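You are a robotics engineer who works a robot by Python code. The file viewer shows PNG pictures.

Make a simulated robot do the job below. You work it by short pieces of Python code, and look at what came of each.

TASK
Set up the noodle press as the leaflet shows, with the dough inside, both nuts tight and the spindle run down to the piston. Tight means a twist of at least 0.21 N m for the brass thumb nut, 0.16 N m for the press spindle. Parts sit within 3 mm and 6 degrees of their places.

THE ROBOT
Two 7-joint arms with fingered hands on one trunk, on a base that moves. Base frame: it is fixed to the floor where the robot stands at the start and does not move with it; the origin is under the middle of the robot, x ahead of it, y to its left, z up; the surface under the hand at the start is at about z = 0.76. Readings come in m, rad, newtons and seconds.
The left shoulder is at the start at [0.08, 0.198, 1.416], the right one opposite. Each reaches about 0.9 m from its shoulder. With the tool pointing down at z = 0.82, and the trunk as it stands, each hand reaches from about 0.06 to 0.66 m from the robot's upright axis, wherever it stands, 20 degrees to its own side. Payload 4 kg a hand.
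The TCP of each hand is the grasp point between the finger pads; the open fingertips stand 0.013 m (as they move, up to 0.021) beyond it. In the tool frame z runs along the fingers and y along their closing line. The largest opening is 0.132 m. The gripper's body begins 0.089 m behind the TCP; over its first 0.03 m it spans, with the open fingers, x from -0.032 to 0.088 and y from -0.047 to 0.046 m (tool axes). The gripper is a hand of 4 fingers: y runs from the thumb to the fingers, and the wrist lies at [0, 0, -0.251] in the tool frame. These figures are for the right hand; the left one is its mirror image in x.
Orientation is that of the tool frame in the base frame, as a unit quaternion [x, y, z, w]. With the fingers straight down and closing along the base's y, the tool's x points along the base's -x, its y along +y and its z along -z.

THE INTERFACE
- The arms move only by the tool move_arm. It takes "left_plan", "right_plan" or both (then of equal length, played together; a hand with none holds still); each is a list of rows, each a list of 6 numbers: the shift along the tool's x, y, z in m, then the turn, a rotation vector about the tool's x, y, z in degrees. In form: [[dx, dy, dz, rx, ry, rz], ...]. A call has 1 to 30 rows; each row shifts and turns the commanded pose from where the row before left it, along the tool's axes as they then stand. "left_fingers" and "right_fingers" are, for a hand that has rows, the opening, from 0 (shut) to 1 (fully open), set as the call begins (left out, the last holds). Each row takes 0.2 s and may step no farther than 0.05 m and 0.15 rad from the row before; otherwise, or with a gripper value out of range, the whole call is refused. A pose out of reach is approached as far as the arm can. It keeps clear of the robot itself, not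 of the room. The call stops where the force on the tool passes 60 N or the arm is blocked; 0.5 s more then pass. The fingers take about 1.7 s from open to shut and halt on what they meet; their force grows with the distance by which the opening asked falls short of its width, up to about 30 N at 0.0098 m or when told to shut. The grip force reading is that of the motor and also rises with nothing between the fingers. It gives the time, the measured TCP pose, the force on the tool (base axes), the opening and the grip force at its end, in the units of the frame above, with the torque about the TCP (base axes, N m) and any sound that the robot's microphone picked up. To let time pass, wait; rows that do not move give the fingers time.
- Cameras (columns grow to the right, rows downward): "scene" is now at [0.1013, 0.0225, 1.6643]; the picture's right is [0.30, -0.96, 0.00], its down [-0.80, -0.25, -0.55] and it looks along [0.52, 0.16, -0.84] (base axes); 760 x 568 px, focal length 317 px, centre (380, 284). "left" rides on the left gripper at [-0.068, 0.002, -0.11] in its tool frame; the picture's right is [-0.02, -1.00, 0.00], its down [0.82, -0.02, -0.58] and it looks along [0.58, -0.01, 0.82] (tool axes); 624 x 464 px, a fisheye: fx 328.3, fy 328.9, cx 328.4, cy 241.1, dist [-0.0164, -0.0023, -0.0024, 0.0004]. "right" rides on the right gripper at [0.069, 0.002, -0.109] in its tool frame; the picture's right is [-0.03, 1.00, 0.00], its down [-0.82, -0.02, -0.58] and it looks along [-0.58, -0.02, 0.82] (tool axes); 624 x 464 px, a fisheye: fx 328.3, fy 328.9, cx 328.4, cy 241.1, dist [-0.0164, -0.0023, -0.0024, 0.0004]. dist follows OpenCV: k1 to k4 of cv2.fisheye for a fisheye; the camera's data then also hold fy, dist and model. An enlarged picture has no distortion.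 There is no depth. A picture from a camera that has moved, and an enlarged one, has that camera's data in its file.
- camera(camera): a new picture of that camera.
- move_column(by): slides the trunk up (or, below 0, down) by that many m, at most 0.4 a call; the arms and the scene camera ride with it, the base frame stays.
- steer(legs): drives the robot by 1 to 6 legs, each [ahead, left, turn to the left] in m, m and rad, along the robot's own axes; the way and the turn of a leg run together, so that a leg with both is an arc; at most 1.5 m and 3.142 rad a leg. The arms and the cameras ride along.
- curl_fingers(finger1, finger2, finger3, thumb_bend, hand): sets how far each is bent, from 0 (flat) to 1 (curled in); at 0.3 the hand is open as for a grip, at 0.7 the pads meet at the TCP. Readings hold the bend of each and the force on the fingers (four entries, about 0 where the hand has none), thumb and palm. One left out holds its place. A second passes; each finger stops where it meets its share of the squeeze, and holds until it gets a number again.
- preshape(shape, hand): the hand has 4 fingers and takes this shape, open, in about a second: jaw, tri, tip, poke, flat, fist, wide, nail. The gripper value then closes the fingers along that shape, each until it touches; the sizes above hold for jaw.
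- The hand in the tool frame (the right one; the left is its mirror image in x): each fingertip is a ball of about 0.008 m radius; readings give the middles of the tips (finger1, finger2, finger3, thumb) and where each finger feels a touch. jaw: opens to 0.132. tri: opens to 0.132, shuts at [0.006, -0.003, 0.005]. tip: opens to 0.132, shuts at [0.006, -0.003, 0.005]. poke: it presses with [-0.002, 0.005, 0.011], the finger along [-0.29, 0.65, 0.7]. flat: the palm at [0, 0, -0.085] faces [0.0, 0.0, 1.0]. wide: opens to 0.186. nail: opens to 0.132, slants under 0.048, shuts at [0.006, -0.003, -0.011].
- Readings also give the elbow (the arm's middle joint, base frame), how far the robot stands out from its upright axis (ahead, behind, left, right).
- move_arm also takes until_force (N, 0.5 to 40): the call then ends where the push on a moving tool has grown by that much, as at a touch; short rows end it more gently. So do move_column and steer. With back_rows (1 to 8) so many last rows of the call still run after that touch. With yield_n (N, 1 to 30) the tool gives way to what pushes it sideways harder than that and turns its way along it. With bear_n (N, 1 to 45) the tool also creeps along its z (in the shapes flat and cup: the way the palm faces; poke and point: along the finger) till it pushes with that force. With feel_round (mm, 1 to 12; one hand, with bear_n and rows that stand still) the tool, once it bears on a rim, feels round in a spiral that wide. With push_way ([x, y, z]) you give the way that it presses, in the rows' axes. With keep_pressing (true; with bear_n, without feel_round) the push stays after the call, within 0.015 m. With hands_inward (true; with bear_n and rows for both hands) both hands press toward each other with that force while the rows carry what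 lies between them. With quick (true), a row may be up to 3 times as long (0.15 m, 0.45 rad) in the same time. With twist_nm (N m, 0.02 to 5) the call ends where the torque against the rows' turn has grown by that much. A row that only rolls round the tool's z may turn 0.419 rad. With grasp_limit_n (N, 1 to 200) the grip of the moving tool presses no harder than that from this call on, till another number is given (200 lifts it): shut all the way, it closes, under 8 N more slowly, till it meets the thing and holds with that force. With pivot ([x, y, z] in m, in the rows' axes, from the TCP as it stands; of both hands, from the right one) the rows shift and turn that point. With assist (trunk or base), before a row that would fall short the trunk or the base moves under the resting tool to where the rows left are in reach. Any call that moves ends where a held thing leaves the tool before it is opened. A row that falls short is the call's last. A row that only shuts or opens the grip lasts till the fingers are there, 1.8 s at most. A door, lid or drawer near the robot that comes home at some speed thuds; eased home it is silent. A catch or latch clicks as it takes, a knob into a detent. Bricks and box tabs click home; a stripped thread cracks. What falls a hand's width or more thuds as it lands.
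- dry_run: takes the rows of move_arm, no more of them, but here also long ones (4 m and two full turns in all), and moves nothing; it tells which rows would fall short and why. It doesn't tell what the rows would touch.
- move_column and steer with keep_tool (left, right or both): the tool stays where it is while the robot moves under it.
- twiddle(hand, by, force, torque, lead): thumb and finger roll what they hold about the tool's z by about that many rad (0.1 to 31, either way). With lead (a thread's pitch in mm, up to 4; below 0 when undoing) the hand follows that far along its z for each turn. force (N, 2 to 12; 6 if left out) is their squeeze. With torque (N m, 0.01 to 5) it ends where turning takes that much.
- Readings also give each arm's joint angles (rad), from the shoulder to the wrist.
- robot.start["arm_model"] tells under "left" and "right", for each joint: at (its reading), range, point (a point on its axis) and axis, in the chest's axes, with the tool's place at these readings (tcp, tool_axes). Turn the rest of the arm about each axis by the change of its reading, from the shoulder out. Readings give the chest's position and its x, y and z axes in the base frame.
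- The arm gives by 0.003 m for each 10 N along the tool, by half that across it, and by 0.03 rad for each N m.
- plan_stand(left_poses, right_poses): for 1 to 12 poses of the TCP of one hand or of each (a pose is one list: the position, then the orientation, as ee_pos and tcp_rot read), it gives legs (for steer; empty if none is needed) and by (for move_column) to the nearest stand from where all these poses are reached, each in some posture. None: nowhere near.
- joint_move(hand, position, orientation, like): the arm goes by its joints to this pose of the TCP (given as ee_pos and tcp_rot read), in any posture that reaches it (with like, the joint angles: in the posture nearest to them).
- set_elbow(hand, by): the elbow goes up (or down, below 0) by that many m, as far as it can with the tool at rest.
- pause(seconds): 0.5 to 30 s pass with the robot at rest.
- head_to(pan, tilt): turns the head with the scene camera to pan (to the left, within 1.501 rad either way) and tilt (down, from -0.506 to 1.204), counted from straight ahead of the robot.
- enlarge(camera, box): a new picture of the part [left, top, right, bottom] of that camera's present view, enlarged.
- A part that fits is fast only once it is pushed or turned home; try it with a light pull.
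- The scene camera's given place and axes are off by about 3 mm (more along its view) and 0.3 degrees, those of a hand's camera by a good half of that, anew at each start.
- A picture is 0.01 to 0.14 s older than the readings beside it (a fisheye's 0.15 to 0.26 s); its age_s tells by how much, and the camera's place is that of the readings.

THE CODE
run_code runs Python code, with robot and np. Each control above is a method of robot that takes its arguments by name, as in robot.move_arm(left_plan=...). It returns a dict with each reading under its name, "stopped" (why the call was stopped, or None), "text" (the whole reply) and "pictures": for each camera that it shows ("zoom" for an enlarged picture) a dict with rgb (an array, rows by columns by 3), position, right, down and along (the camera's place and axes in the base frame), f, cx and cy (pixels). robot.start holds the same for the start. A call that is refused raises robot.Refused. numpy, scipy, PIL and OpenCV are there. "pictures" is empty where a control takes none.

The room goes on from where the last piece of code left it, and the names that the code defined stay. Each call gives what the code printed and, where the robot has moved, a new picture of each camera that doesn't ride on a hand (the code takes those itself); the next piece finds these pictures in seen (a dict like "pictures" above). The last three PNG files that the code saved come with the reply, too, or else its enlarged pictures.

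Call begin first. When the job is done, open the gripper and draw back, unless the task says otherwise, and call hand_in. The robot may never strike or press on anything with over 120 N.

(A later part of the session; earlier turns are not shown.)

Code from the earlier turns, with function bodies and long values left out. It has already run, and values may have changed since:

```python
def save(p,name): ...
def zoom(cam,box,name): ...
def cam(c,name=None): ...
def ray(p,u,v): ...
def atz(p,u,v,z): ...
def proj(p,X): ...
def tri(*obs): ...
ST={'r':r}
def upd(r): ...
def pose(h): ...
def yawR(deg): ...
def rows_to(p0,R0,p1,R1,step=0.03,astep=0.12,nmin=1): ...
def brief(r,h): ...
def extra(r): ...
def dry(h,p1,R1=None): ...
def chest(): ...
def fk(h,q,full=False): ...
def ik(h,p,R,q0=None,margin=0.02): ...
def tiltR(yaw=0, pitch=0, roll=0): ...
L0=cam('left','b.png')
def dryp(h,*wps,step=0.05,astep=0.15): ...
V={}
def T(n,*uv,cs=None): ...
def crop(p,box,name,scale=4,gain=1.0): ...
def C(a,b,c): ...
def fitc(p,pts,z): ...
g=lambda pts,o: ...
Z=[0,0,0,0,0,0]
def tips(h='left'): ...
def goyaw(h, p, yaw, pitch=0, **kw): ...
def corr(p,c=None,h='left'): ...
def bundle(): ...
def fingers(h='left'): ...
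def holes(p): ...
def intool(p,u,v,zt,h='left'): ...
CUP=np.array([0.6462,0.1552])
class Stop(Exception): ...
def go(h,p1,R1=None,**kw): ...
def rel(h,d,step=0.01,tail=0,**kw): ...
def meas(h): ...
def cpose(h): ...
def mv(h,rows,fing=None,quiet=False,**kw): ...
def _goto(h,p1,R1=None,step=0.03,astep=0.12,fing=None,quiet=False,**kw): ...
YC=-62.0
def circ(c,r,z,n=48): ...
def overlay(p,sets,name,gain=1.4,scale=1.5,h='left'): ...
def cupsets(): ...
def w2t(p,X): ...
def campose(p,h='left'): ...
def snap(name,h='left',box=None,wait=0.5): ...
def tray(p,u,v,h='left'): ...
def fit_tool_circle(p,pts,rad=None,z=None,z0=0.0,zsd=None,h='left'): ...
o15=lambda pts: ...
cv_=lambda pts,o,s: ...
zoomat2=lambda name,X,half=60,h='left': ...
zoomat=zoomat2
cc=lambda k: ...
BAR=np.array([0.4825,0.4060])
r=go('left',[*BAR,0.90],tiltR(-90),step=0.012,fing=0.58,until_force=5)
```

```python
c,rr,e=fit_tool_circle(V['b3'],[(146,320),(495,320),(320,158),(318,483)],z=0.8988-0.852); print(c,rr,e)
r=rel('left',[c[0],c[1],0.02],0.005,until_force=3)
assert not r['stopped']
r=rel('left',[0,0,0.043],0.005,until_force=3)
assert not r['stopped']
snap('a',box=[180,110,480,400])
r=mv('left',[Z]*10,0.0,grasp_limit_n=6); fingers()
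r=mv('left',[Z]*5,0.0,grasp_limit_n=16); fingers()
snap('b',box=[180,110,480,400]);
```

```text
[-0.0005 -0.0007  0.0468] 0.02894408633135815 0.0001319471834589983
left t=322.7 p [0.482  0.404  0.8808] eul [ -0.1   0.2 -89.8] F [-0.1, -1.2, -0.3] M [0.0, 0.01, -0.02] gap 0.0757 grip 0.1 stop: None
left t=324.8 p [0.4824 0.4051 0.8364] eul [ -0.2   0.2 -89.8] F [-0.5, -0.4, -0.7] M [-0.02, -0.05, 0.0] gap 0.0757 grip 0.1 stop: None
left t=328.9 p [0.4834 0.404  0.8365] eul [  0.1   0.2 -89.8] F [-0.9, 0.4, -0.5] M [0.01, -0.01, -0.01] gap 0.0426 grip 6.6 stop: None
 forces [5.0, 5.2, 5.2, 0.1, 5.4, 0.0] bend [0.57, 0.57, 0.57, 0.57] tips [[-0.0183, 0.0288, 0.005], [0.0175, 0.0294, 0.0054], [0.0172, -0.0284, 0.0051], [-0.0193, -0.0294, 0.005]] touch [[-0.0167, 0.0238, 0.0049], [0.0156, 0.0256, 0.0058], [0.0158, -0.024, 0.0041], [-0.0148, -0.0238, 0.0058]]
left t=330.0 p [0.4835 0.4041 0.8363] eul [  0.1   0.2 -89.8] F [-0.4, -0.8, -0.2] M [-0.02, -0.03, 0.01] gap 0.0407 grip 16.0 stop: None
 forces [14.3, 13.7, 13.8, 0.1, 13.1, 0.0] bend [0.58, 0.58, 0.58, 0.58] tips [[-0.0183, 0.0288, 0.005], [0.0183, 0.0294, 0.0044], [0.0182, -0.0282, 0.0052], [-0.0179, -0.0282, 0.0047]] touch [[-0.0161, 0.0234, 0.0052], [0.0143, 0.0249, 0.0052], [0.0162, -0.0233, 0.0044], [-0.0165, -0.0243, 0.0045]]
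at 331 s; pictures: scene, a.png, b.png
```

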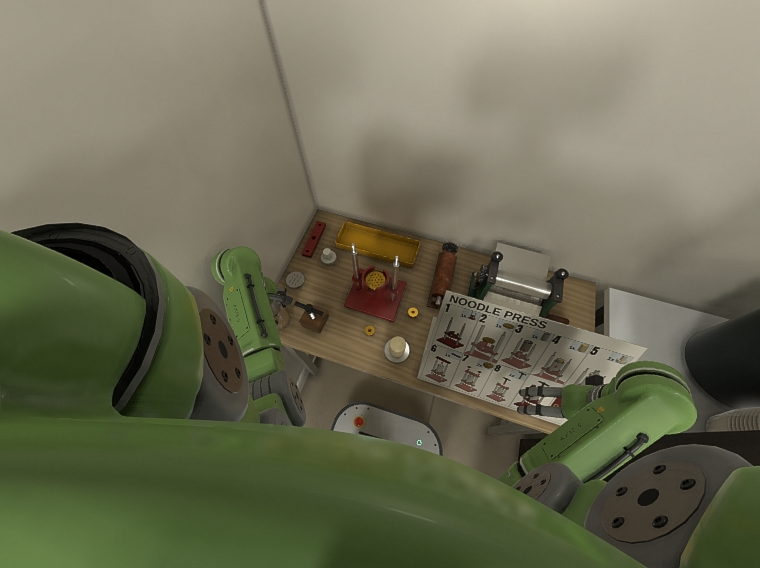

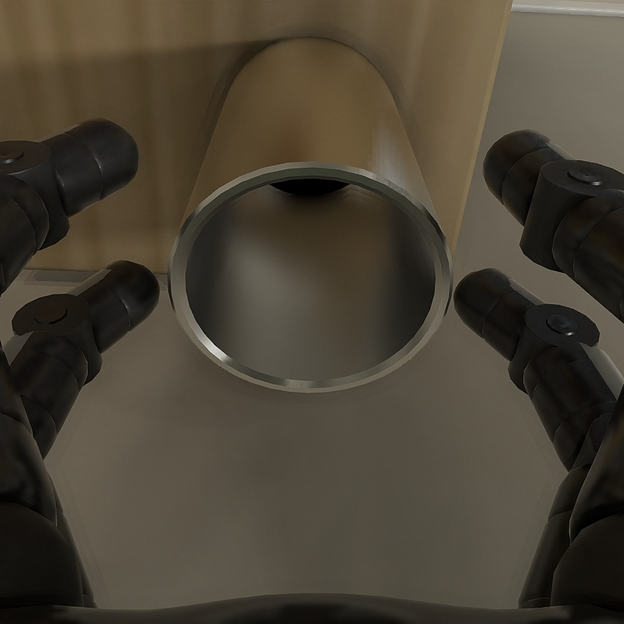

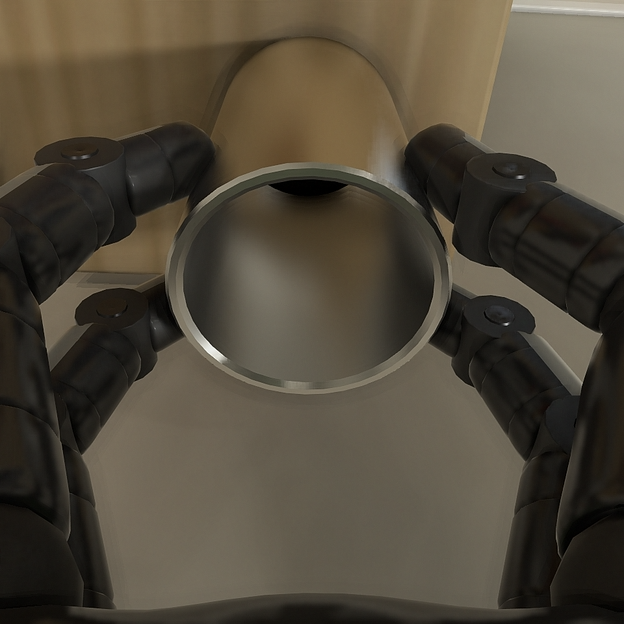

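```python
W=[([0.483,0.40,0.96],tiltR(-90)),([0.565,0.30,1.02],tiltR(-75)),([0.57,0.157,1.045],tiltR(YC)),([*CUP,1.045],tiltR(YC)),([*CUP,0.94],tiltR(YC))]
assert dryp('left',*W)
r=rel('left',[0,0,-0.01],0.002,tail=2); fingers()
snap('a',box=[180,110,480,400])
r=go('left',*W[0],step=0.008); r=go('left',*W[1],step=0.01); r=go('left',*W[2],step=0.01); ST['yawleft']=YC
fingers()
snap('b',box=[150,20,510,400]);
```

```text
14 every row is in reach
left t=332.4 p [0.4821 0.4052 0.8458] eul [ -0.1   0.1 -89.8] F [-0.5, 0.0, -4.6] M [-0.01, 0.0, 0.02] gap 0.0409 grip 16.0 stop: None
 forces [15.7, 14.1, 15.4, 0.1, 13.7, 0.0] bend [0.58, 0.57, 0.58, 0.58] tips [[-0.0183, 0.0288, 0.005], [0.0183, 0.0294, 0.0044], [0.0182, -0.0282, 0.0052], [-0.0179, -0.0282, 0.0047]] touch [[-0.0158, 0.0239, 0.0049], [0.0149, 0.0249, 0.0055], [0.0164, -0.0227, 0.005], [-0.0161, -0.0238, 0.006]]
left t=336.4 p [0.481  0.4005 0.9612] eul [ -0.1   0.2 -89.8] F [0.6, 0.1, -4.9] M [-0.02, 0.01, -0.01] gap 0.0406 grip 16.0 stop: None
left t=340.0 p [0.5652 0.2999 1.0204] eul [ -0.1  -0.2 -75.2] F [-0.2, 0.8, -4.5] M [-0.03, 0.01, 0.01] gap 0.0407 grip 15.8 stop: None
left t=344.1 p [0.5709 0.1572 1.0455] eul [ -0.2   0.  -61.8] F [0.5, 1.4, -4.3] M [-0.01, 0.02, 0.01] gap 0.0407 grip 16.3 stop: None
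 forces [16.5, 15.3, 16.6, 0.0, 17.1, 0.0] bend [0.58, 0.57, 0.58, 0.58] tips [[-0.0183, 0.028, 0.0049], [0.0183, 0.0294, 0.0044], [0.0182, -0.0282, 0.0052], [-0.0183, -0.0275, 0.0049]] touch [[-0.0166, 0.0239, 0.0049], [0.0148, 0.0249, 0.0051], [0.0157, -0.0228, 0.0057], [-0.0156, -0.0247, 0.0044]]
at 345 s; pictures: scene, a.png, b.png
```

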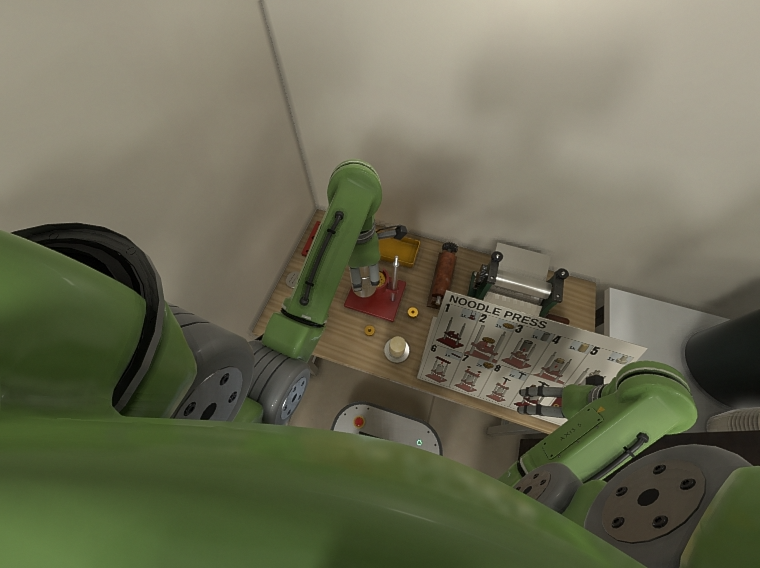

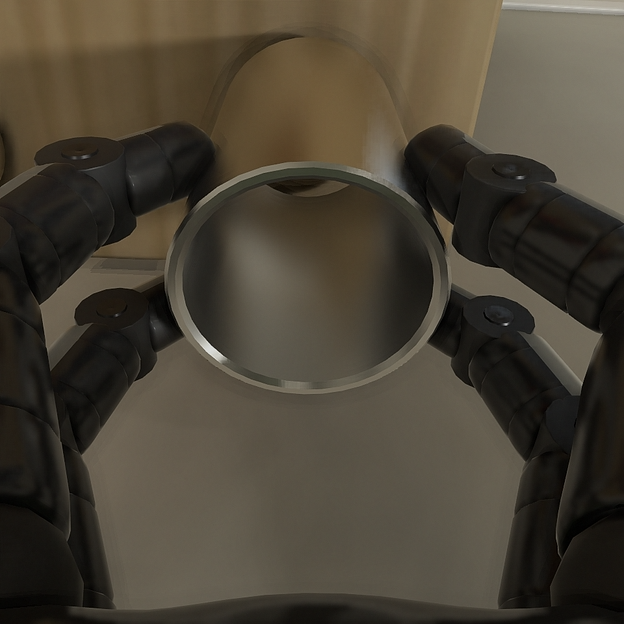

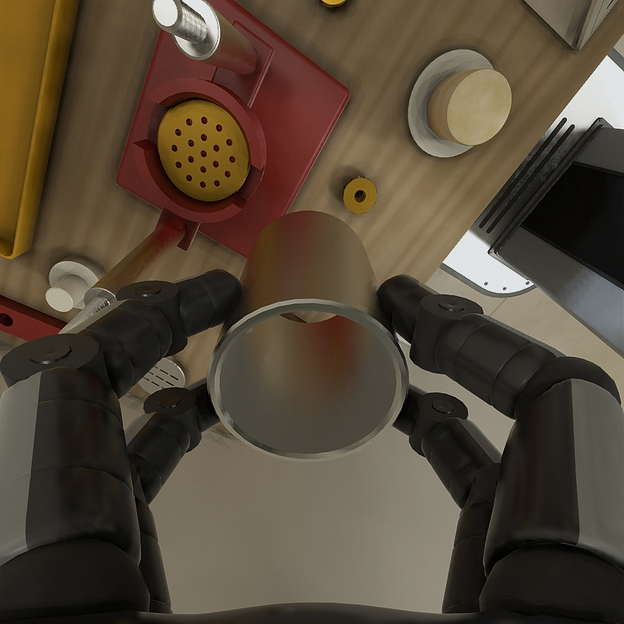

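```python
r=go('left',[*CUP,1.045],tiltR(YC),step=0.005,until_force=4)
r=go('left',[*CUP,0.966],tiltR(YC),step=0.005,until_force=3)
snap('f1',box=[230,60,430,260]); crop(V['f1'],[82,40,542,500],'a.png',2,1.6); print(V['f1']['tcp'][0])
```

```text
left t=349.0 p [0.6465 0.1565 1.0473] eul [ -0.3  -0.  -62.1] F [-0.7, 0.2, -4.7] M [0.01, 0.0, 0.0] gap 0.0407 grip 15.8 stop: None
left t=352.7 p [0.6446 0.1571 0.9678] eul [ -0.3  -0.  -62.1] F [0.6, -0.4, -4.7] M [-0.02, 0.0, 0.01] gap 0.0407 grip 16.2 stop: None
[0.6446 0.1556 0.9678]
at 353 s; pictures: scene, f1.png, a.png
```

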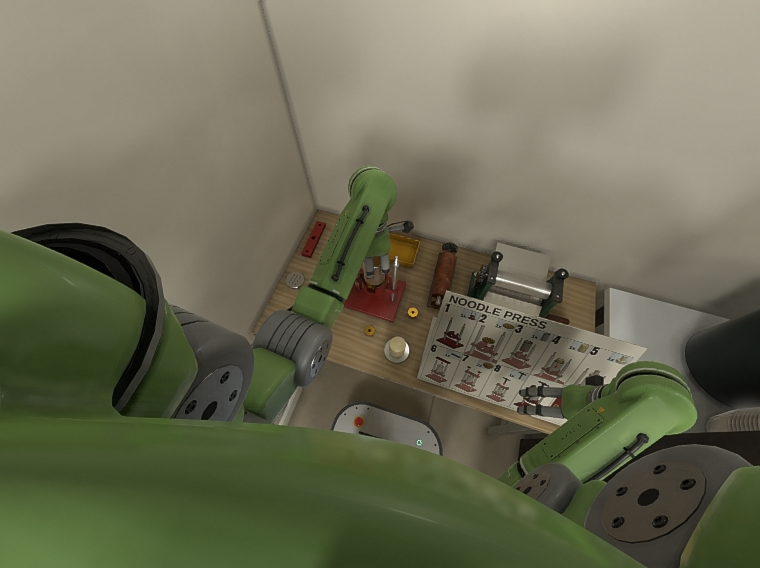

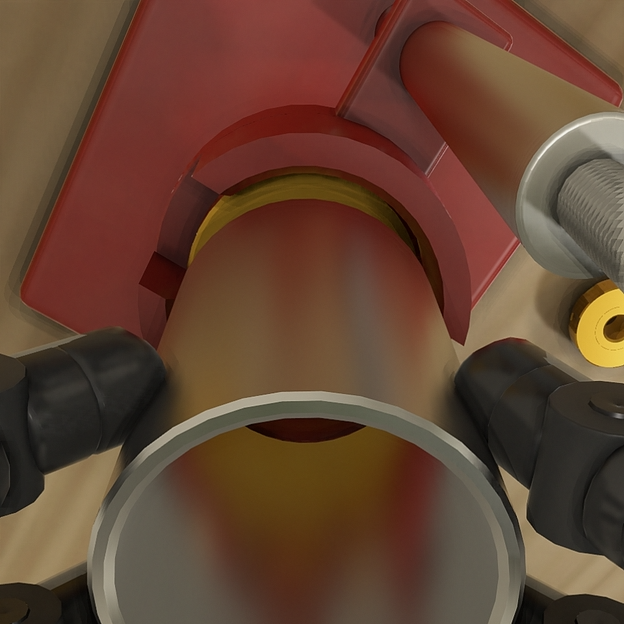

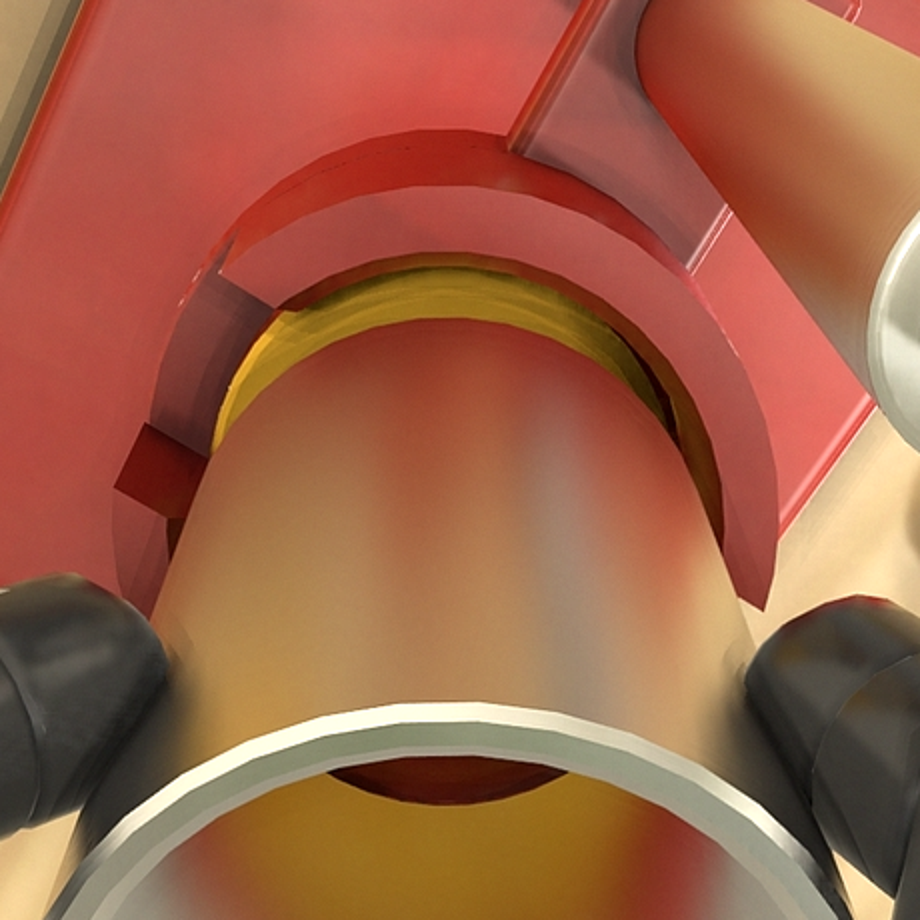

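```python
k=lambda pts:cv_(pts,(82,40),2)
cupc=fit_tool_circle(V['f1'],k([(220,272),(445,185),(778,520),(763,611),(114,487),(119,580)]),z=0.9675-0.8815); print(cupc)
barc=fit_tool_circle(V['f1'],k([(440,318),(290,368),(610,372),(245,410)]),0.0289,z=0.0748,zsd=0.0002); print(barc)
print(fit_tool_circle(V['f1'],k([(440,805),(330,773),(567,773)]),0.0258,z=0.0748,zsd=0.0002))
print(fit_tool_circle(V['f1'],[(87,565),(525,565),(304,391)],0.0289,z=-0.0155,zsd=0.0005))
```

```text
(array([-0.0014,  0.001 ,  0.086 ]), np.float64(0.03794595295841692), np.float64(3.789908032383188e-05))
(array([-0.0001,  0.0007,  0.0748]), 0.0289, np.float64(3.0655500547423914e-05))
(array([-0.0005,  0.0006,  0.0748]), 0.0258, np.float64(8.251499959469749e-05))
(array([ 0.0007,  0.0007, -0.0168]), 0.0289, np.float64(0.0005329994101559265))
at 353 s; pictures: none, as the robot has not moved
```

```python
r=rel('left',[-0.001,0.0003,0.006],0.001,until_force=3)
if not r['stopped']: r=rel('left',[0,0,0.026],0.001,until_force=4)
r=upd(robot.pause(seconds=1)); brief(r,'left'); fingers()
snap('f2',box=[230,60,430,260]); print(V['f2']['tcp'][0])
```

```text
left t=355.1 p [0.645  0.1552 0.9627] eul [ -0.3  -0.  -62.1] F [-0.5, 0.6, -4.8] M [0.02, -0.03, -0.01] gap 0.0407 grip 16.0 stop: None
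left t=360.2 p [0.6454 0.1548 0.943 ] eul [ -0.3  -0.  -62.1] F [0.8, -0.4, -2.8] M [0.02, -0.03, -0.02] gap 0.0407 grip 16.3 stop: stopped in row 23 (left hand): the force on the tool changed by as much as was asked; the commanded pose now lies on the row's line, as far along as the tool got
   > stopped in row 23 (left hand): the force on the tool changed by as much as was asked; the commanded pose now lies on the row's line, as far along as the tool got
left t=361.2 p [0.6454 0.1548 0.943 ] eul [ -0.3  -0.  -62.1] F [-0.4, -1.9, -3.3] M [-0.01, -0.03, -0.01] gap 0.0407 grip 16.2 stop: None
 forces [17.1, 15.5, 16.7, 0.0, 17.6, 0.0] bend [0.58, 0.58, 0.58, 0.58] tips [[-0.0183, 0.028, 0.0049], [0.0183, 0.0294, 0.0044], [0.0182, -0.0282, 0.0052], [-0.0191, -0.028, 0.005]] touch [[-0.0157, 0.0246, 0.0047], [0.0144, 0.025, 0.0055], [0.0158, -0.0227, 0.0045], [-0.015, -0.0249, 0.0052]]
[0.6452 0.1563 0.9437]
at 362 s; pictures: scene, f2.png
```

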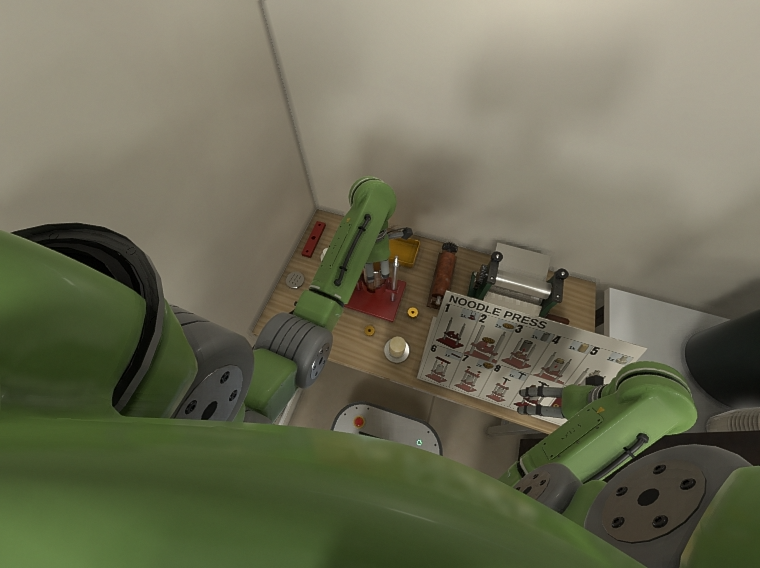

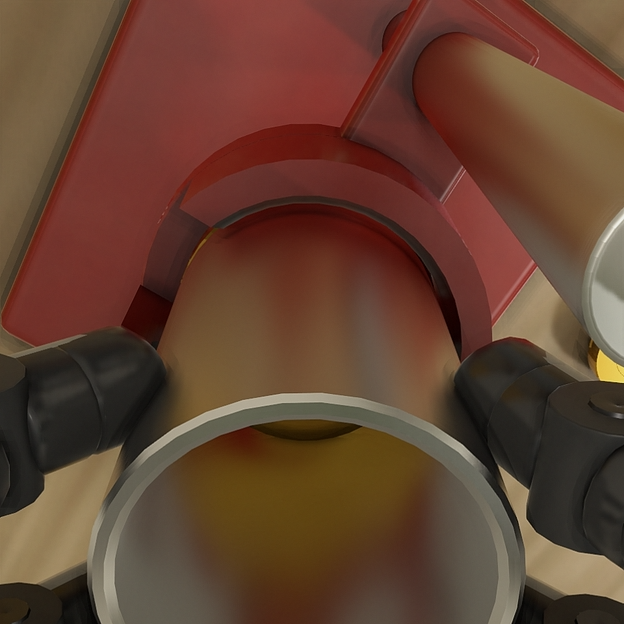

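```python
r=rel('left',[0,0,0.0012],0.0006,tail=3)
r=mv('left',[Z]*6,0.48); fingers()
r=go('left',[*CUP,0.99],tiltR(YC),step=0.005,until_force=4)
snap('f3',box=[220,50,440,280])
r=go('left',[*CUP,1.055],tiltR(YC),step=0.01)
s=cam('scene'); u,v=proj(s,[0.645,0.155,0.9])[0]; zoom('scene',[u-45,v-40,u+45,v+40],'c.png');
```

```text
left t=363.2 p [0.6443 0.1563 0.9426] eul [ -0.3  -0.  -62.1] F [0.8, -0.4, 1.6] M [-0.01, -0.03, -0.02] gap 0.0407 grip 16.5 stop: None
left t=366.2 p [0.6439 0.1564 0.9429] eul [ -0.3  -0.  -62.1] F [0.3, 0.2, 0.2] M [0.0, 0.02, 0.01] gap 0.0635 grip 0.0 stop: None
 forces [0.1, 0.1, 0.0, 0.1, 0.1, 0.0] bend [0.51, 0.51, 0.51, 0.51] tips [[-0.0177, 0.0404, 0.0052], [0.0181, 0.0403, 0.0045], [0.0181, -0.0397, 0.0049], [-0.0189, -0.0394, 0.005]] touch None
left t=368.6 p [0.6467 0.1545 0.99  ] eul [  0.2  -0.1 -62. ] F [-0.3, 0.5, 0.2] M [-0.04, 0.03, 0.03] gap 0.0635 grip 0.0 stop: None
left t=370.9 p [0.6477 0.1564 1.0539] eul [  0.2  -0.  -61.8] F [-0.3, 0.2, 0.0] M [0.06, 0.0, 0.0] gap 0.0635 grip 0.0 stop: None
at 371 s; pictures: scene, f3.png, c.png
```

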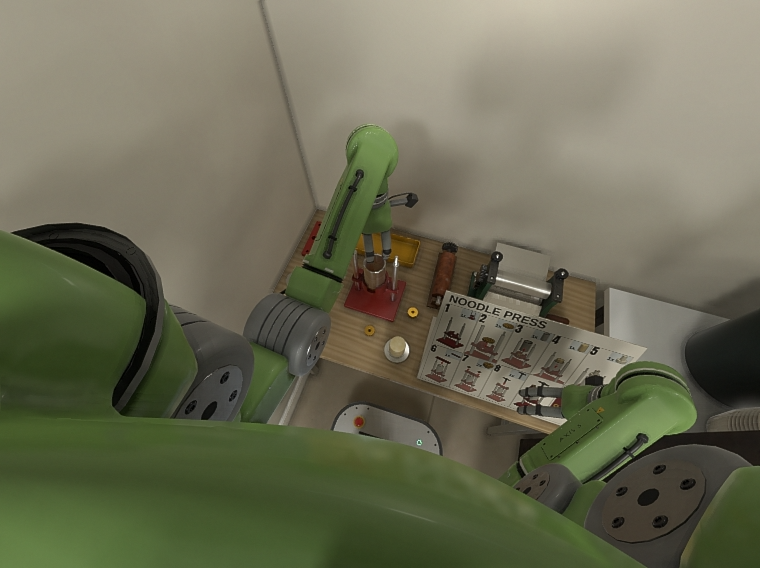

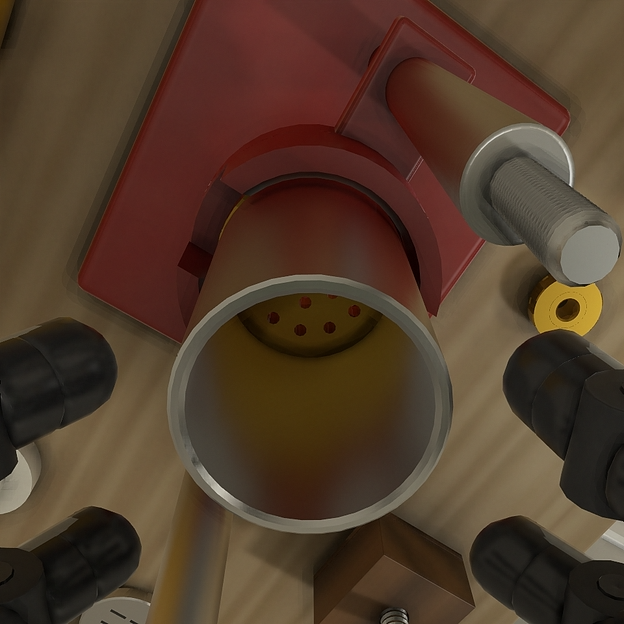

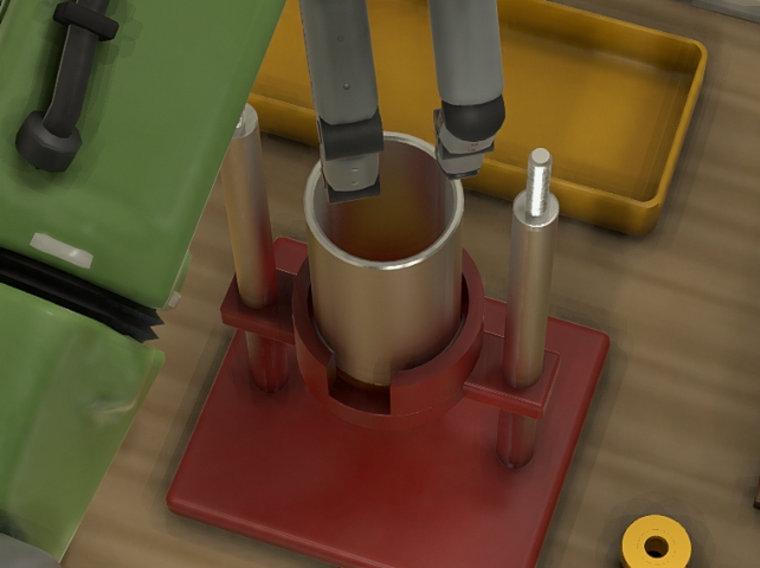

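```python
print('barrel top',fitc(cc('f3'),[(167,400),(453,400),(310,274),(310,534)],0.958))
DG=np.array([0.499,0.046])
W=[([0.60,0.155,1.055],tiltR(-150)),([0.56,0.14,1.04],tiltR(-210)),([0.54,0.12,1.0],tiltR(-270)),([*DG,0.93],tiltR(-270)),([*DG,0.82],tiltR(-270))]
if dryp('left',*W):
    for w in W[:4]: r=go('left',*w,step=0.015,astep=0.14)
    ST['yawleft']=-270
    print(r['left_joint angles'])
    zoomat('g1',[*DG,0.81],80); overlay(V['g1'],[circ(DG,0.0213,0.825),circ(DG,0.0213,0.766)],'a.png')
```

```text
barrel top (array([0.645 , 0.1573]), np.float64(0.029655785970801186), np.float64(3.972558326287984e-05))
21 every row is in reach
left t=373.5 p [0.5987 0.1556 1.0544] eul [   0.1    0.1 -150.1] F [0.4, -0.2, 0.1] M [0.02, 0.02, -0.01] gap 0.0635 grip 0.0 stop: None
left t=375.6 p [0.5593 0.1387 1.0381] eul [ -0.    0.1 149.9] F [-0.2, -0.2, 0.0] M [-0.01, 0.0, 0.03] gap 0.0635 grip 0.0 stop: None
left t=377.5 p [0.5391 0.1198 1.0004] eul [ 0.2 -0.2 89.8] F [-0.2, 0.8, -1.1] M [0.03, 0.04, 0.0] gap 0.0635 grip 0.0 stop: None
left t=380.1 p [0.4998 0.0427 0.9287] eul [-0.2  0.1 90.1] F [0.2, 0.2, -0.4] M [-0.02, 0.0, 0.0] gap 0.0635 grip 0.1 stop: None
[-0.539, -0.637, 0.993, 1.449, 0.812, -2.26, -1.784]
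at 381 s; pictures: scene, tmp.png, g1.png, a.png
```

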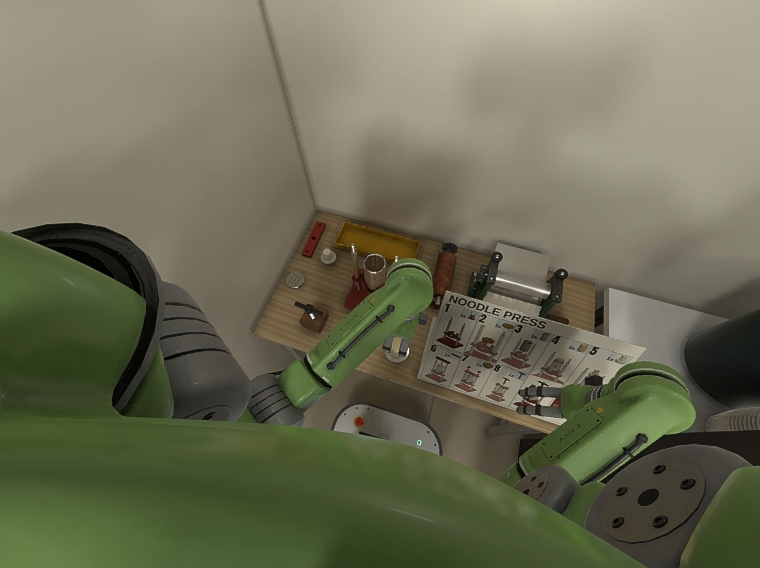

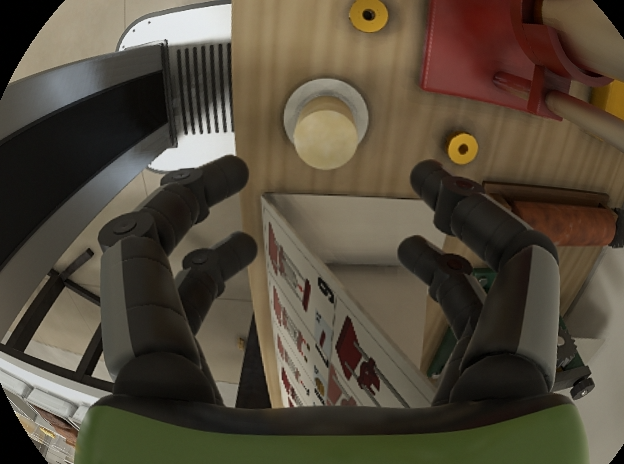

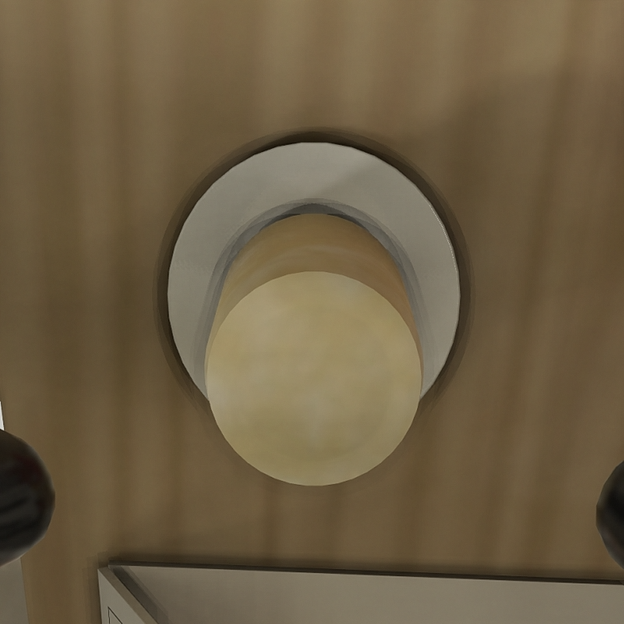

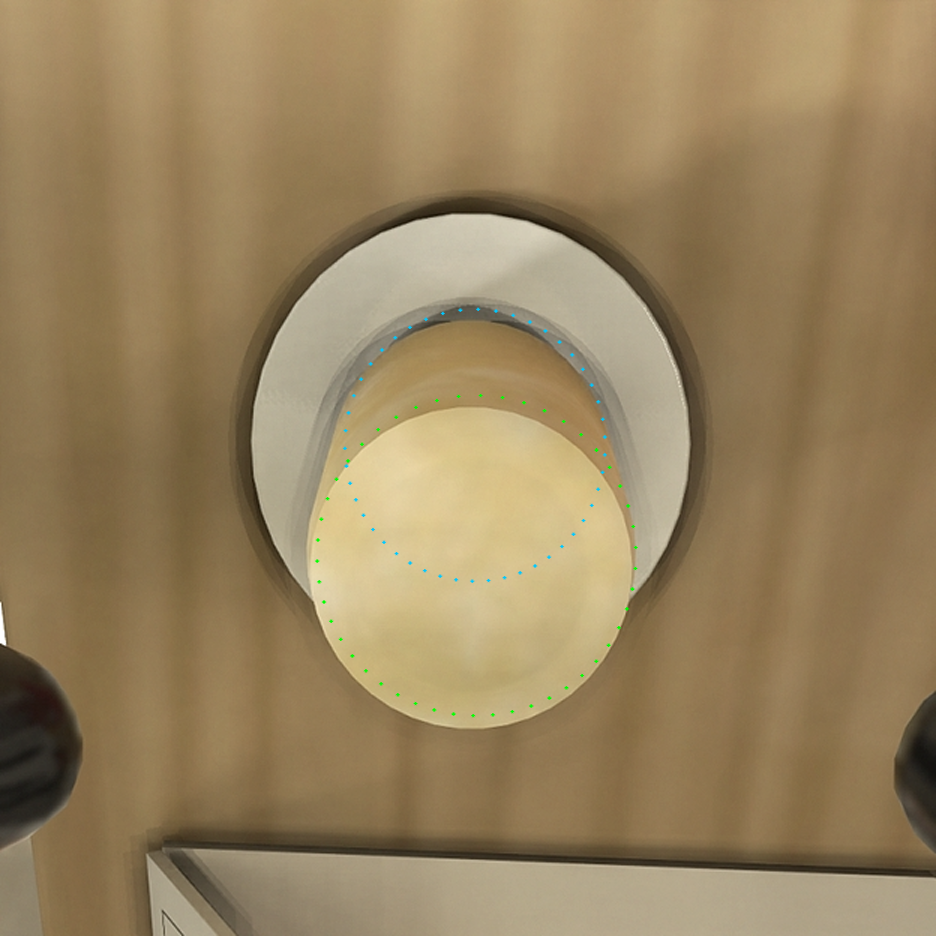

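```python
X,e=tri((cc('g1'),314,379),(cc('c1'),536,580.5),(cc('v3'),400.5,337),(cc('L0'),562,126)); print(X,e)
zt=X[2]
c,rr,e=fit_tool_circle(V['g1'],[(206.5,378),(421.5,378),(314,271),(314,485.5)],z=V['g1']['tcp'][0][2]-zt); print(c,rr,e)
r=rel('left',[c[0],c[1],c[2]-0.025],0.006,until_force=3); assert not r['stopped']
snap('g2',box=[220,90,440,310]); print(V['g2']['tcp'][0])
```

```text
[0.4982 0.0463 0.8257] [0.64, 0.36, 2.11, 1.91]
[-0.0014  0.002   0.1027] 0.021545587474234778 2.9649947186922293e-05
left t=384.1 p [0.4989 0.0444 0.8509] eul [-0.2  0.1 90.1] F [0.4, 0.0, 0.0] M [0.01, 0.0, -0.02] gap 0.0635 grip 0.1 stop: None
[0.4976 0.0447 0.8524]
at 385 s; pictures: scene, g2.png
```

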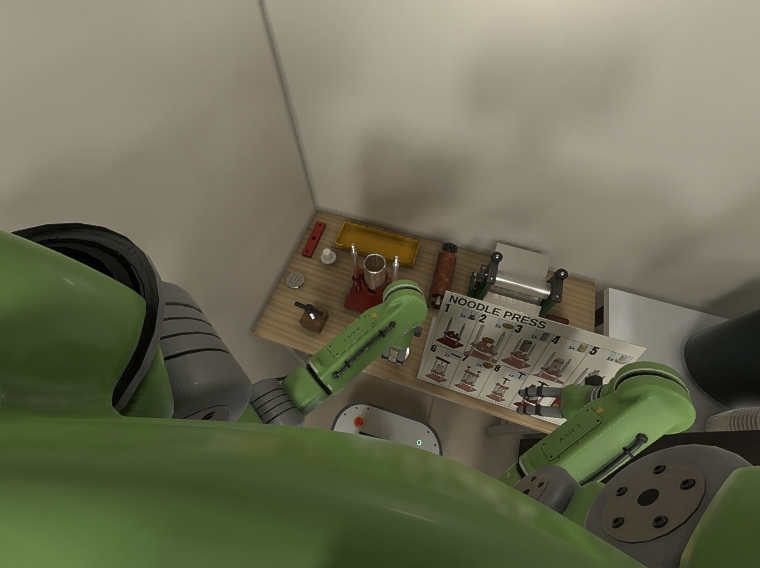

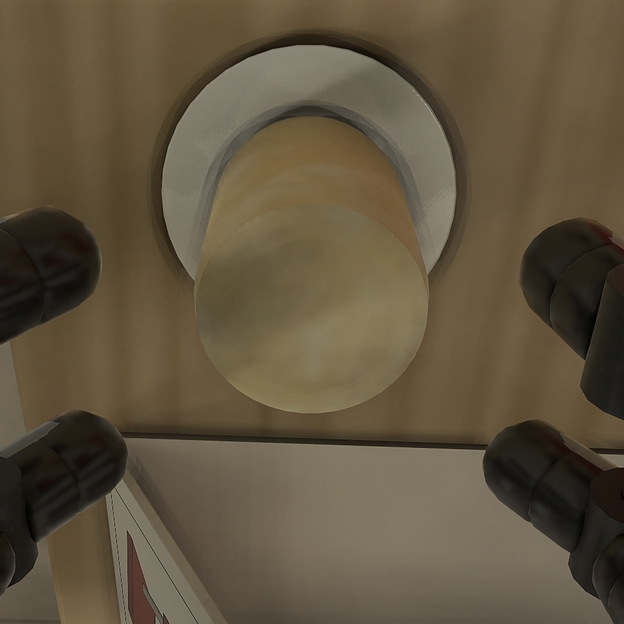

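```python
c,rr,e=fit_tool_circle(V['g2'],[(195,308),(428.5,308),(311,204),(311,413)],0.02155,z=0.026,zsd=0.002); print(c,rr,e)
r=rel('left',[c[0],c[1],c[2]+0.004],0.004,until_force=3); assert not r['stopped']
r=mv('left',[Z]*14,0.0,grasp_limit_n=4); fingers()
r=mv('left',[Z]*3,0.0,grasp_limit_n=5); fingers()
snap('a',box=[220,90,440,310])
r=rel('left',[0,0,-0.01],0.002,tail=3); fingers()
snap('g3',box=[220,90,440,310]);
```

```text
[ 0.0003 -0.0003  0.0256] 0.02155 8.85871459897769e-05
left t=386.6 p [0.4975 0.0469 0.8212] eul [-0.2  0.1 90.1] F [0.2, 1.6, 0.8] M [-0.03, 0.01, -0.01] gap 0.0635 grip 0.0 stop: None
left t=390.8 p [0.4981 0.0455 0.8224] eul [-0.2  0.1 90.1] F [0.6, 0.5, 0.5] M [0.01, 0.0, 0.0] gap 0.0257 grip 4.2 stop: None
 forces [2.6, 3.8, 3.3, 0.1, 3.6, 0.0] bend [0.63, 0.61, 0.62, 0.63] tips [[-0.0181, 0.0194, 0.005], [0.018, 0.0221, 0.0049], [0.0183, -0.0217, 0.0053], [-0.0193, -0.021, 0.0043]] touch [[-0.0138, 0.0164, 0.0046], [0.0152, 0.017, 0.0054], [0.0147, -0.0156, 0.0059], [-0.0139, -0.015, 0.0051]]
left t=391.4 p [0.498  0.0454 0.8224] eul [-0.2  0.1 90.1] F [-0.6, -0.9, 0.6] M [-0.04, 0.02, -0.01] gap 0.0254 grip 5.4 stop: None
 forces [3.2, 4.9, 4.1, 0.1, 3.7, 0.0] bend [0.63, 0.61, 0.62, 0.63] tips [[-0.0181, 0.0194, 0.005], [0.018, 0.0221, 0.0049], [0.0183, -0.0217, 0.0053], [-0.0191, -0.0191, 0.005]] touch [[-0.0141, 0.0166, 0.0056], [0.0149, 0.0172, 0.0049], [0.0153, -0.0165, 0.005], [-0.0132, -0.0151, 0.0056]]
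left t=393.6 p [0.4986 0.0449 0.8315] eul [-0.2  0.1 90.1] F [0.1, -0.7, -0.9] M [0.01, 0.0, -0.02] gap 0.0254 grip 4.7 stop: None
 forces [3.2, 5.1, 4.3, 0.0, 3.8, 0.0] bend [0.63, 0.61, 0.62, 0.63] tips [[-0.0181, 0.0194, 0.005], [0.018, 0.0221, 0.0049], [0.0183, -0.0217, 0.0053], [-0.0191, -0.0191, 0.005]] touch [[-0.0142, 0.0163, 0.0049], [0.0143, 0.0174, 0.005], [0.0152, -0.0156, 0.005], [-0.0145, -0.0152, 0.0049]]
at 394 s; pictures: scene, a.png, g3.png
```

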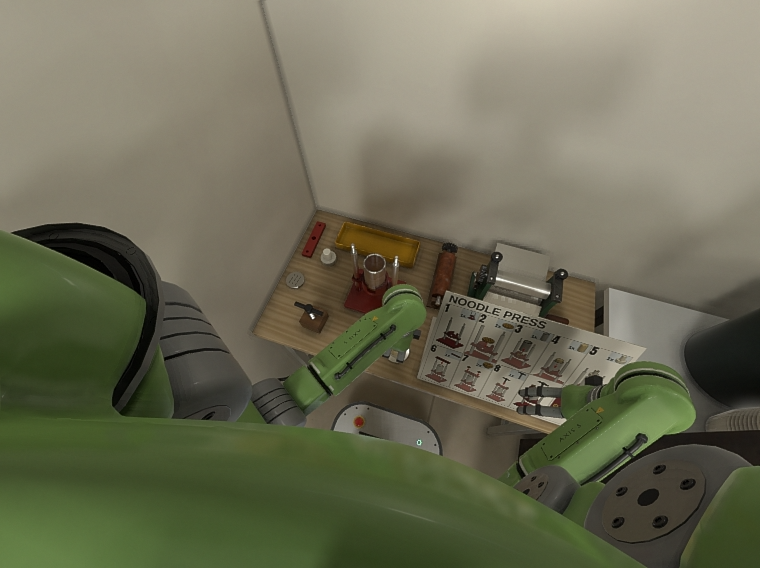

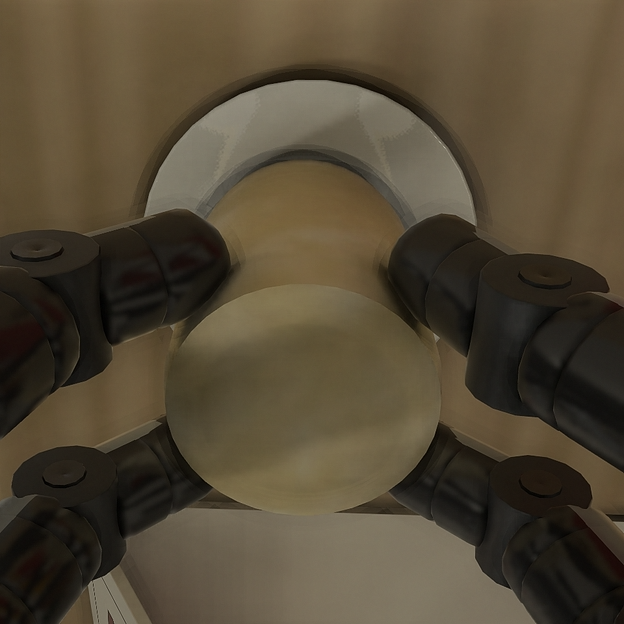

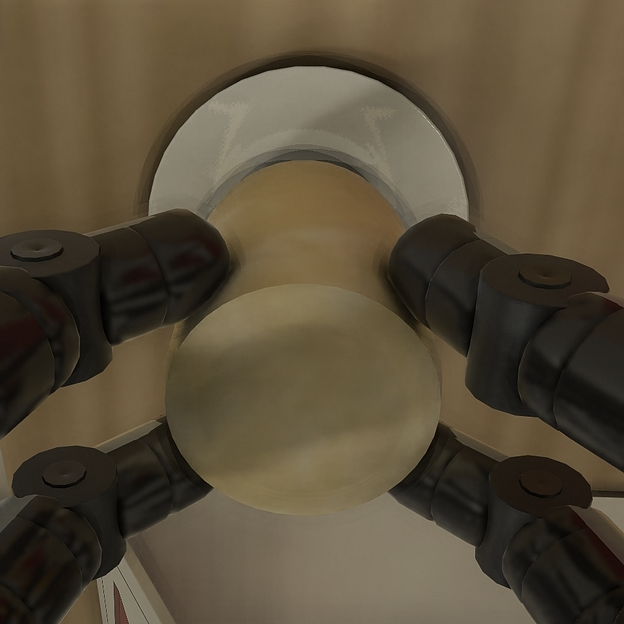

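```python
BC=np.array([0.6455,0.1560])
W=[([0.50,0.05,0.92],tiltR(-270)),([0.545,0.13,1.0],tiltR(-255)),([0.575,0.156,1.045],tiltR(-242)),([*BC,1.045],tiltR(-242)),([*BC,1.026],tiltR(-242)),([*BC,0.97],tiltR(-242))]
assert dryp('left',*W)
for w in W[:3]: r=go('left',*w,step=0.009)
r=go('left',*W[3],step=0.005,until_force=3)
r=go('left',*W[4],step=0.004,until_force=3); ST['yawleft']=-242; fingers()
snap('g4',box=[230,70,430,270]); print(V['g4']['tcp'][0])
```

```text
12 every row is in reach
left t=396.7 p [0.4993 0.0511 0.919 ] eul [ 0.1 -0.2 90.2] F [-0.2, -0.5, -0.5] M [0.03, 0.01, 0.0] gap 0.026 grip 5.0 stop: None
left t=400.0 p [0.5437 0.1315 0.9981] eul [  0.4   0.  105.1] F [0.2, 0.1, -0.9] M [0.02, 0.07, -0.03] gap 0.0261 grip 5.1 stop: None
left t=401.7 p [0.5755 0.1548 1.0452] eul [  0.2  -0.  118.2] F [-0.5, 0.3, -1.3] M [-0.01, 0.0, 0.0] gap 0.0261 grip 5.1 stop: None
left t=405.3 p [0.646  0.1568 1.0435] eul [  0.2  -0.  118.2] F [-0.7, 0.0, -1.5] M [0.01, -0.01, 0.01] gap 0.0246 grip 4.5 stop: None
left t=406.6 p [0.6455 0.1558 1.0264] eul [  0.2  -0.  118.2] F [0.6, 0.1, -1.0] M [0.01, -0.01, -0.03] gap 0.0246 grip 4.9 stop: None
 forces [3.4, 5.7, 5.0, 0.1, 4.7, 0.0] bend [0.63, 0.61, 0.62, 0.63] tips [[-0.0181, 0.0194, 0.005], [0.018, 0.0221, 0.0049], [0.0183, -0.0217, 0.0053], [-0.0181, -0.0186, 0.0051]] touch [[-0.0133, 0.0151, 0.0049], [0.0147, 0.0168, 0.0047], [0.0143, -0.0164, 0.0049], [-0.0137, -0.0152, 0.0048]]
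[0.6464 0.1551 1.0262]
at 407 s; pictures: scene, g4.png
```

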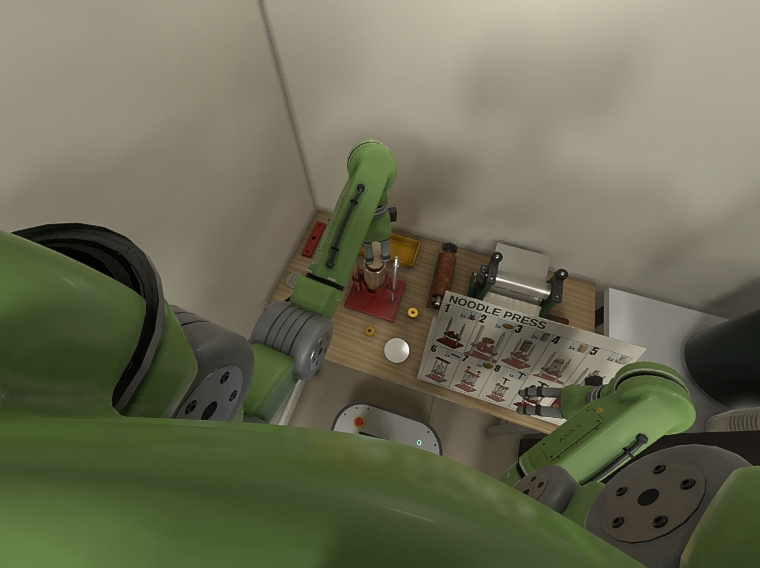

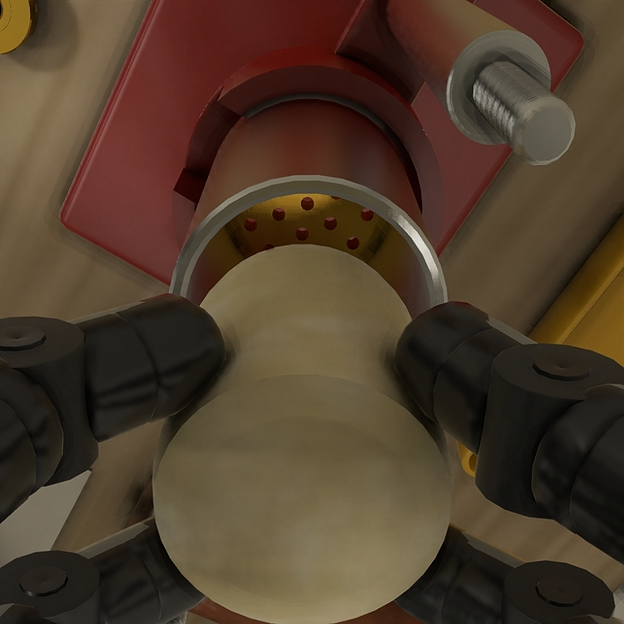

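```python
b=fit_tool_circle(V['g4'],[(309,175),(170,292),(448,298),(205,218),(412,218)][:3],0.029,z=0.0675,zsd=0.001); print(b)
d=fit_tool_circle(V['g4'],[(308,244),(205,300),(408,310)],0.0215,z=0.057,zsd=0.001); print(d)
t=fit_tool_circle(V['g4'],[(153,490),(451,490),(302,375)],0.0215,z=-0.004,zsd=0.001); print(t)
o=b[0][:2]-(d[0][:2]+t[0][:2])/2; print(o)
r=rel('left',[o[0],o[1],0.006],0.002,until_force=2); assert not r['stopped']
r=rel('left',[0,0,0.02],0.002,until_force=2)
snap('g5',box=[230,70,430,290]); fingers()
```

```text
(array([0.0002, 0.    , 0.0666]), 0.029, np.float64(0.00018760655572687136))
(array([0.0021, 0.0009, 0.0555]), 0.0215, np.float64(0.00038550577467511005))
(array([ 0.0012,  0.0012, -0.0044]), 0.0215, np.float64(8.89552248532972e-05))
[-0.0015 -0.001 ]
left t=408.4 p [0.6458 0.1585 1.0206] eul [  0.2   0.1 118.2] F [0.0, 0.2, -0.2] M [-0.03, -0.03, 0.04] gap 0.0246 grip 5.0 stop: None
left t=410.7 p [0.6462 0.1584 0.9998] eul [  0.2  -0.  118.2] F [0.7, -0.1, -0.8] M [0.01, 0.0, 0.02] gap 0.0249 grip 4.9 stop: None
 forces [3.6, 5.1, 4.7, 0.0, 4.4, 0.0] bend [0.63, 0.61, 0.62, 0.63] tips [[-0.0181, 0.0194, 0.005], [0.018, 0.0221, 0.0049], [0.0183, -0.0217, 0.0053], [-0.0192, -0.0193, 0.0048]] touch [[-0.0145, 0.0154, 0.0044], [0.0156, 0.017, 0.0047], [0.0153, -0.0161, 0.0052], [-0.0138, -0.0145, 0.0049]]
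at 411 s; pictures: scene, g5.png
```

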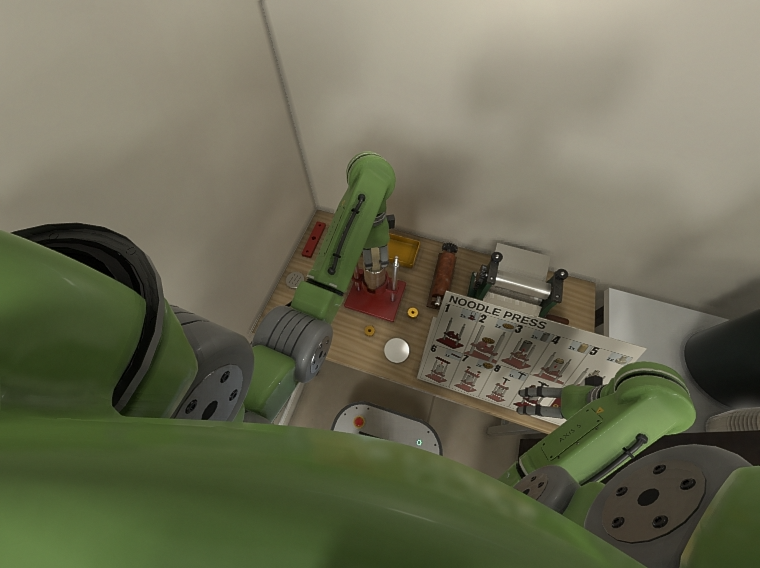

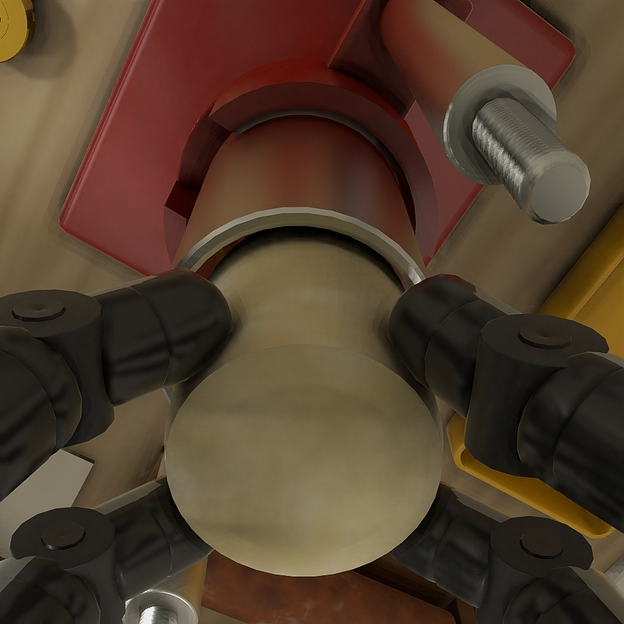

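```python
r=rel('left',[0.0005,0.0008,0.026],0.002,until_force=2); fingers()
snap('a',box=[230,70,430,290])
r=mv('left',[Z]*5,0.36); fingers(); print([l for l in r['text'].split('\n') if 'sound' in l or 'heard' in l])
r=go('left',[*BC,1.055],tiltR(-242),step=0.008,until_force=4)
snap('g6',box=[230,30,430,230])
```

```text
left t=414.8 p [0.6448 0.1592 0.9762] eul [  0.2   0.1 118.2] F [-0.1, 1.3, -0.6] M [-0.02, -0.03, 0.0] gap 0.0252 grip 4.8 stop: stopped in row 14 (left hand): the force on the tool changed by as much as was asked; the commanded pose now lies on the row's line, as far along as the tool got
   > stopped in row 14 (left hand): the force on the tool changed by as much as was asked; the commanded pose now lies on the row's line, as far along as the tool got
 forces [4.5, 5.0, 5.8, 0.0, 4.3, 0.0] bend [0.63, 0.62, 0.62, 0.63] tips [[-0.0181, 0.0194, 0.005], [0.018, 0.0221, 0.0049], [0.0183, -0.0217, 0.0053], [-0.0192, -0.0193, 0.0048]] touch [[-0.0139, 0.0161, 0.0054], [0.0144, 0.0174, 0.0061], [0.0158, -0.0152, 0.0057], [-0.0143, -0.0163, 0.0048]]
left t=417.4 p [0.6448 0.159  0.9765] eul [  0.2   0.1 118.2] F [0.2, 1.1, 0.0] M [-0.02, 0.0, -0.01] gap 0.0469 grip 0.0 stop: None
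 forces [0.0, 0.0, 0.1, 0.0, 0.1, 0.0] bend [0.56, 0.56, 0.56, 0.56] tips [[-0.0178, 0.0308, 0.0051], [0.018, 0.0316, 0.005], [0.018, -0.0313, 0.0056], [-0.0191, -0.0323, 0.0063]] touch None
[]
left t=421.5 p [0.6465 0.1543 1.0547] eul [ -0.4   0.  117.6] F [0.8, -0.4, 0.2] M [0.01, 0.0, -0.03] gap 0.0469 grip 0.0 stop: None
at 422 s; pictures: scene, a.png, g6.png
```

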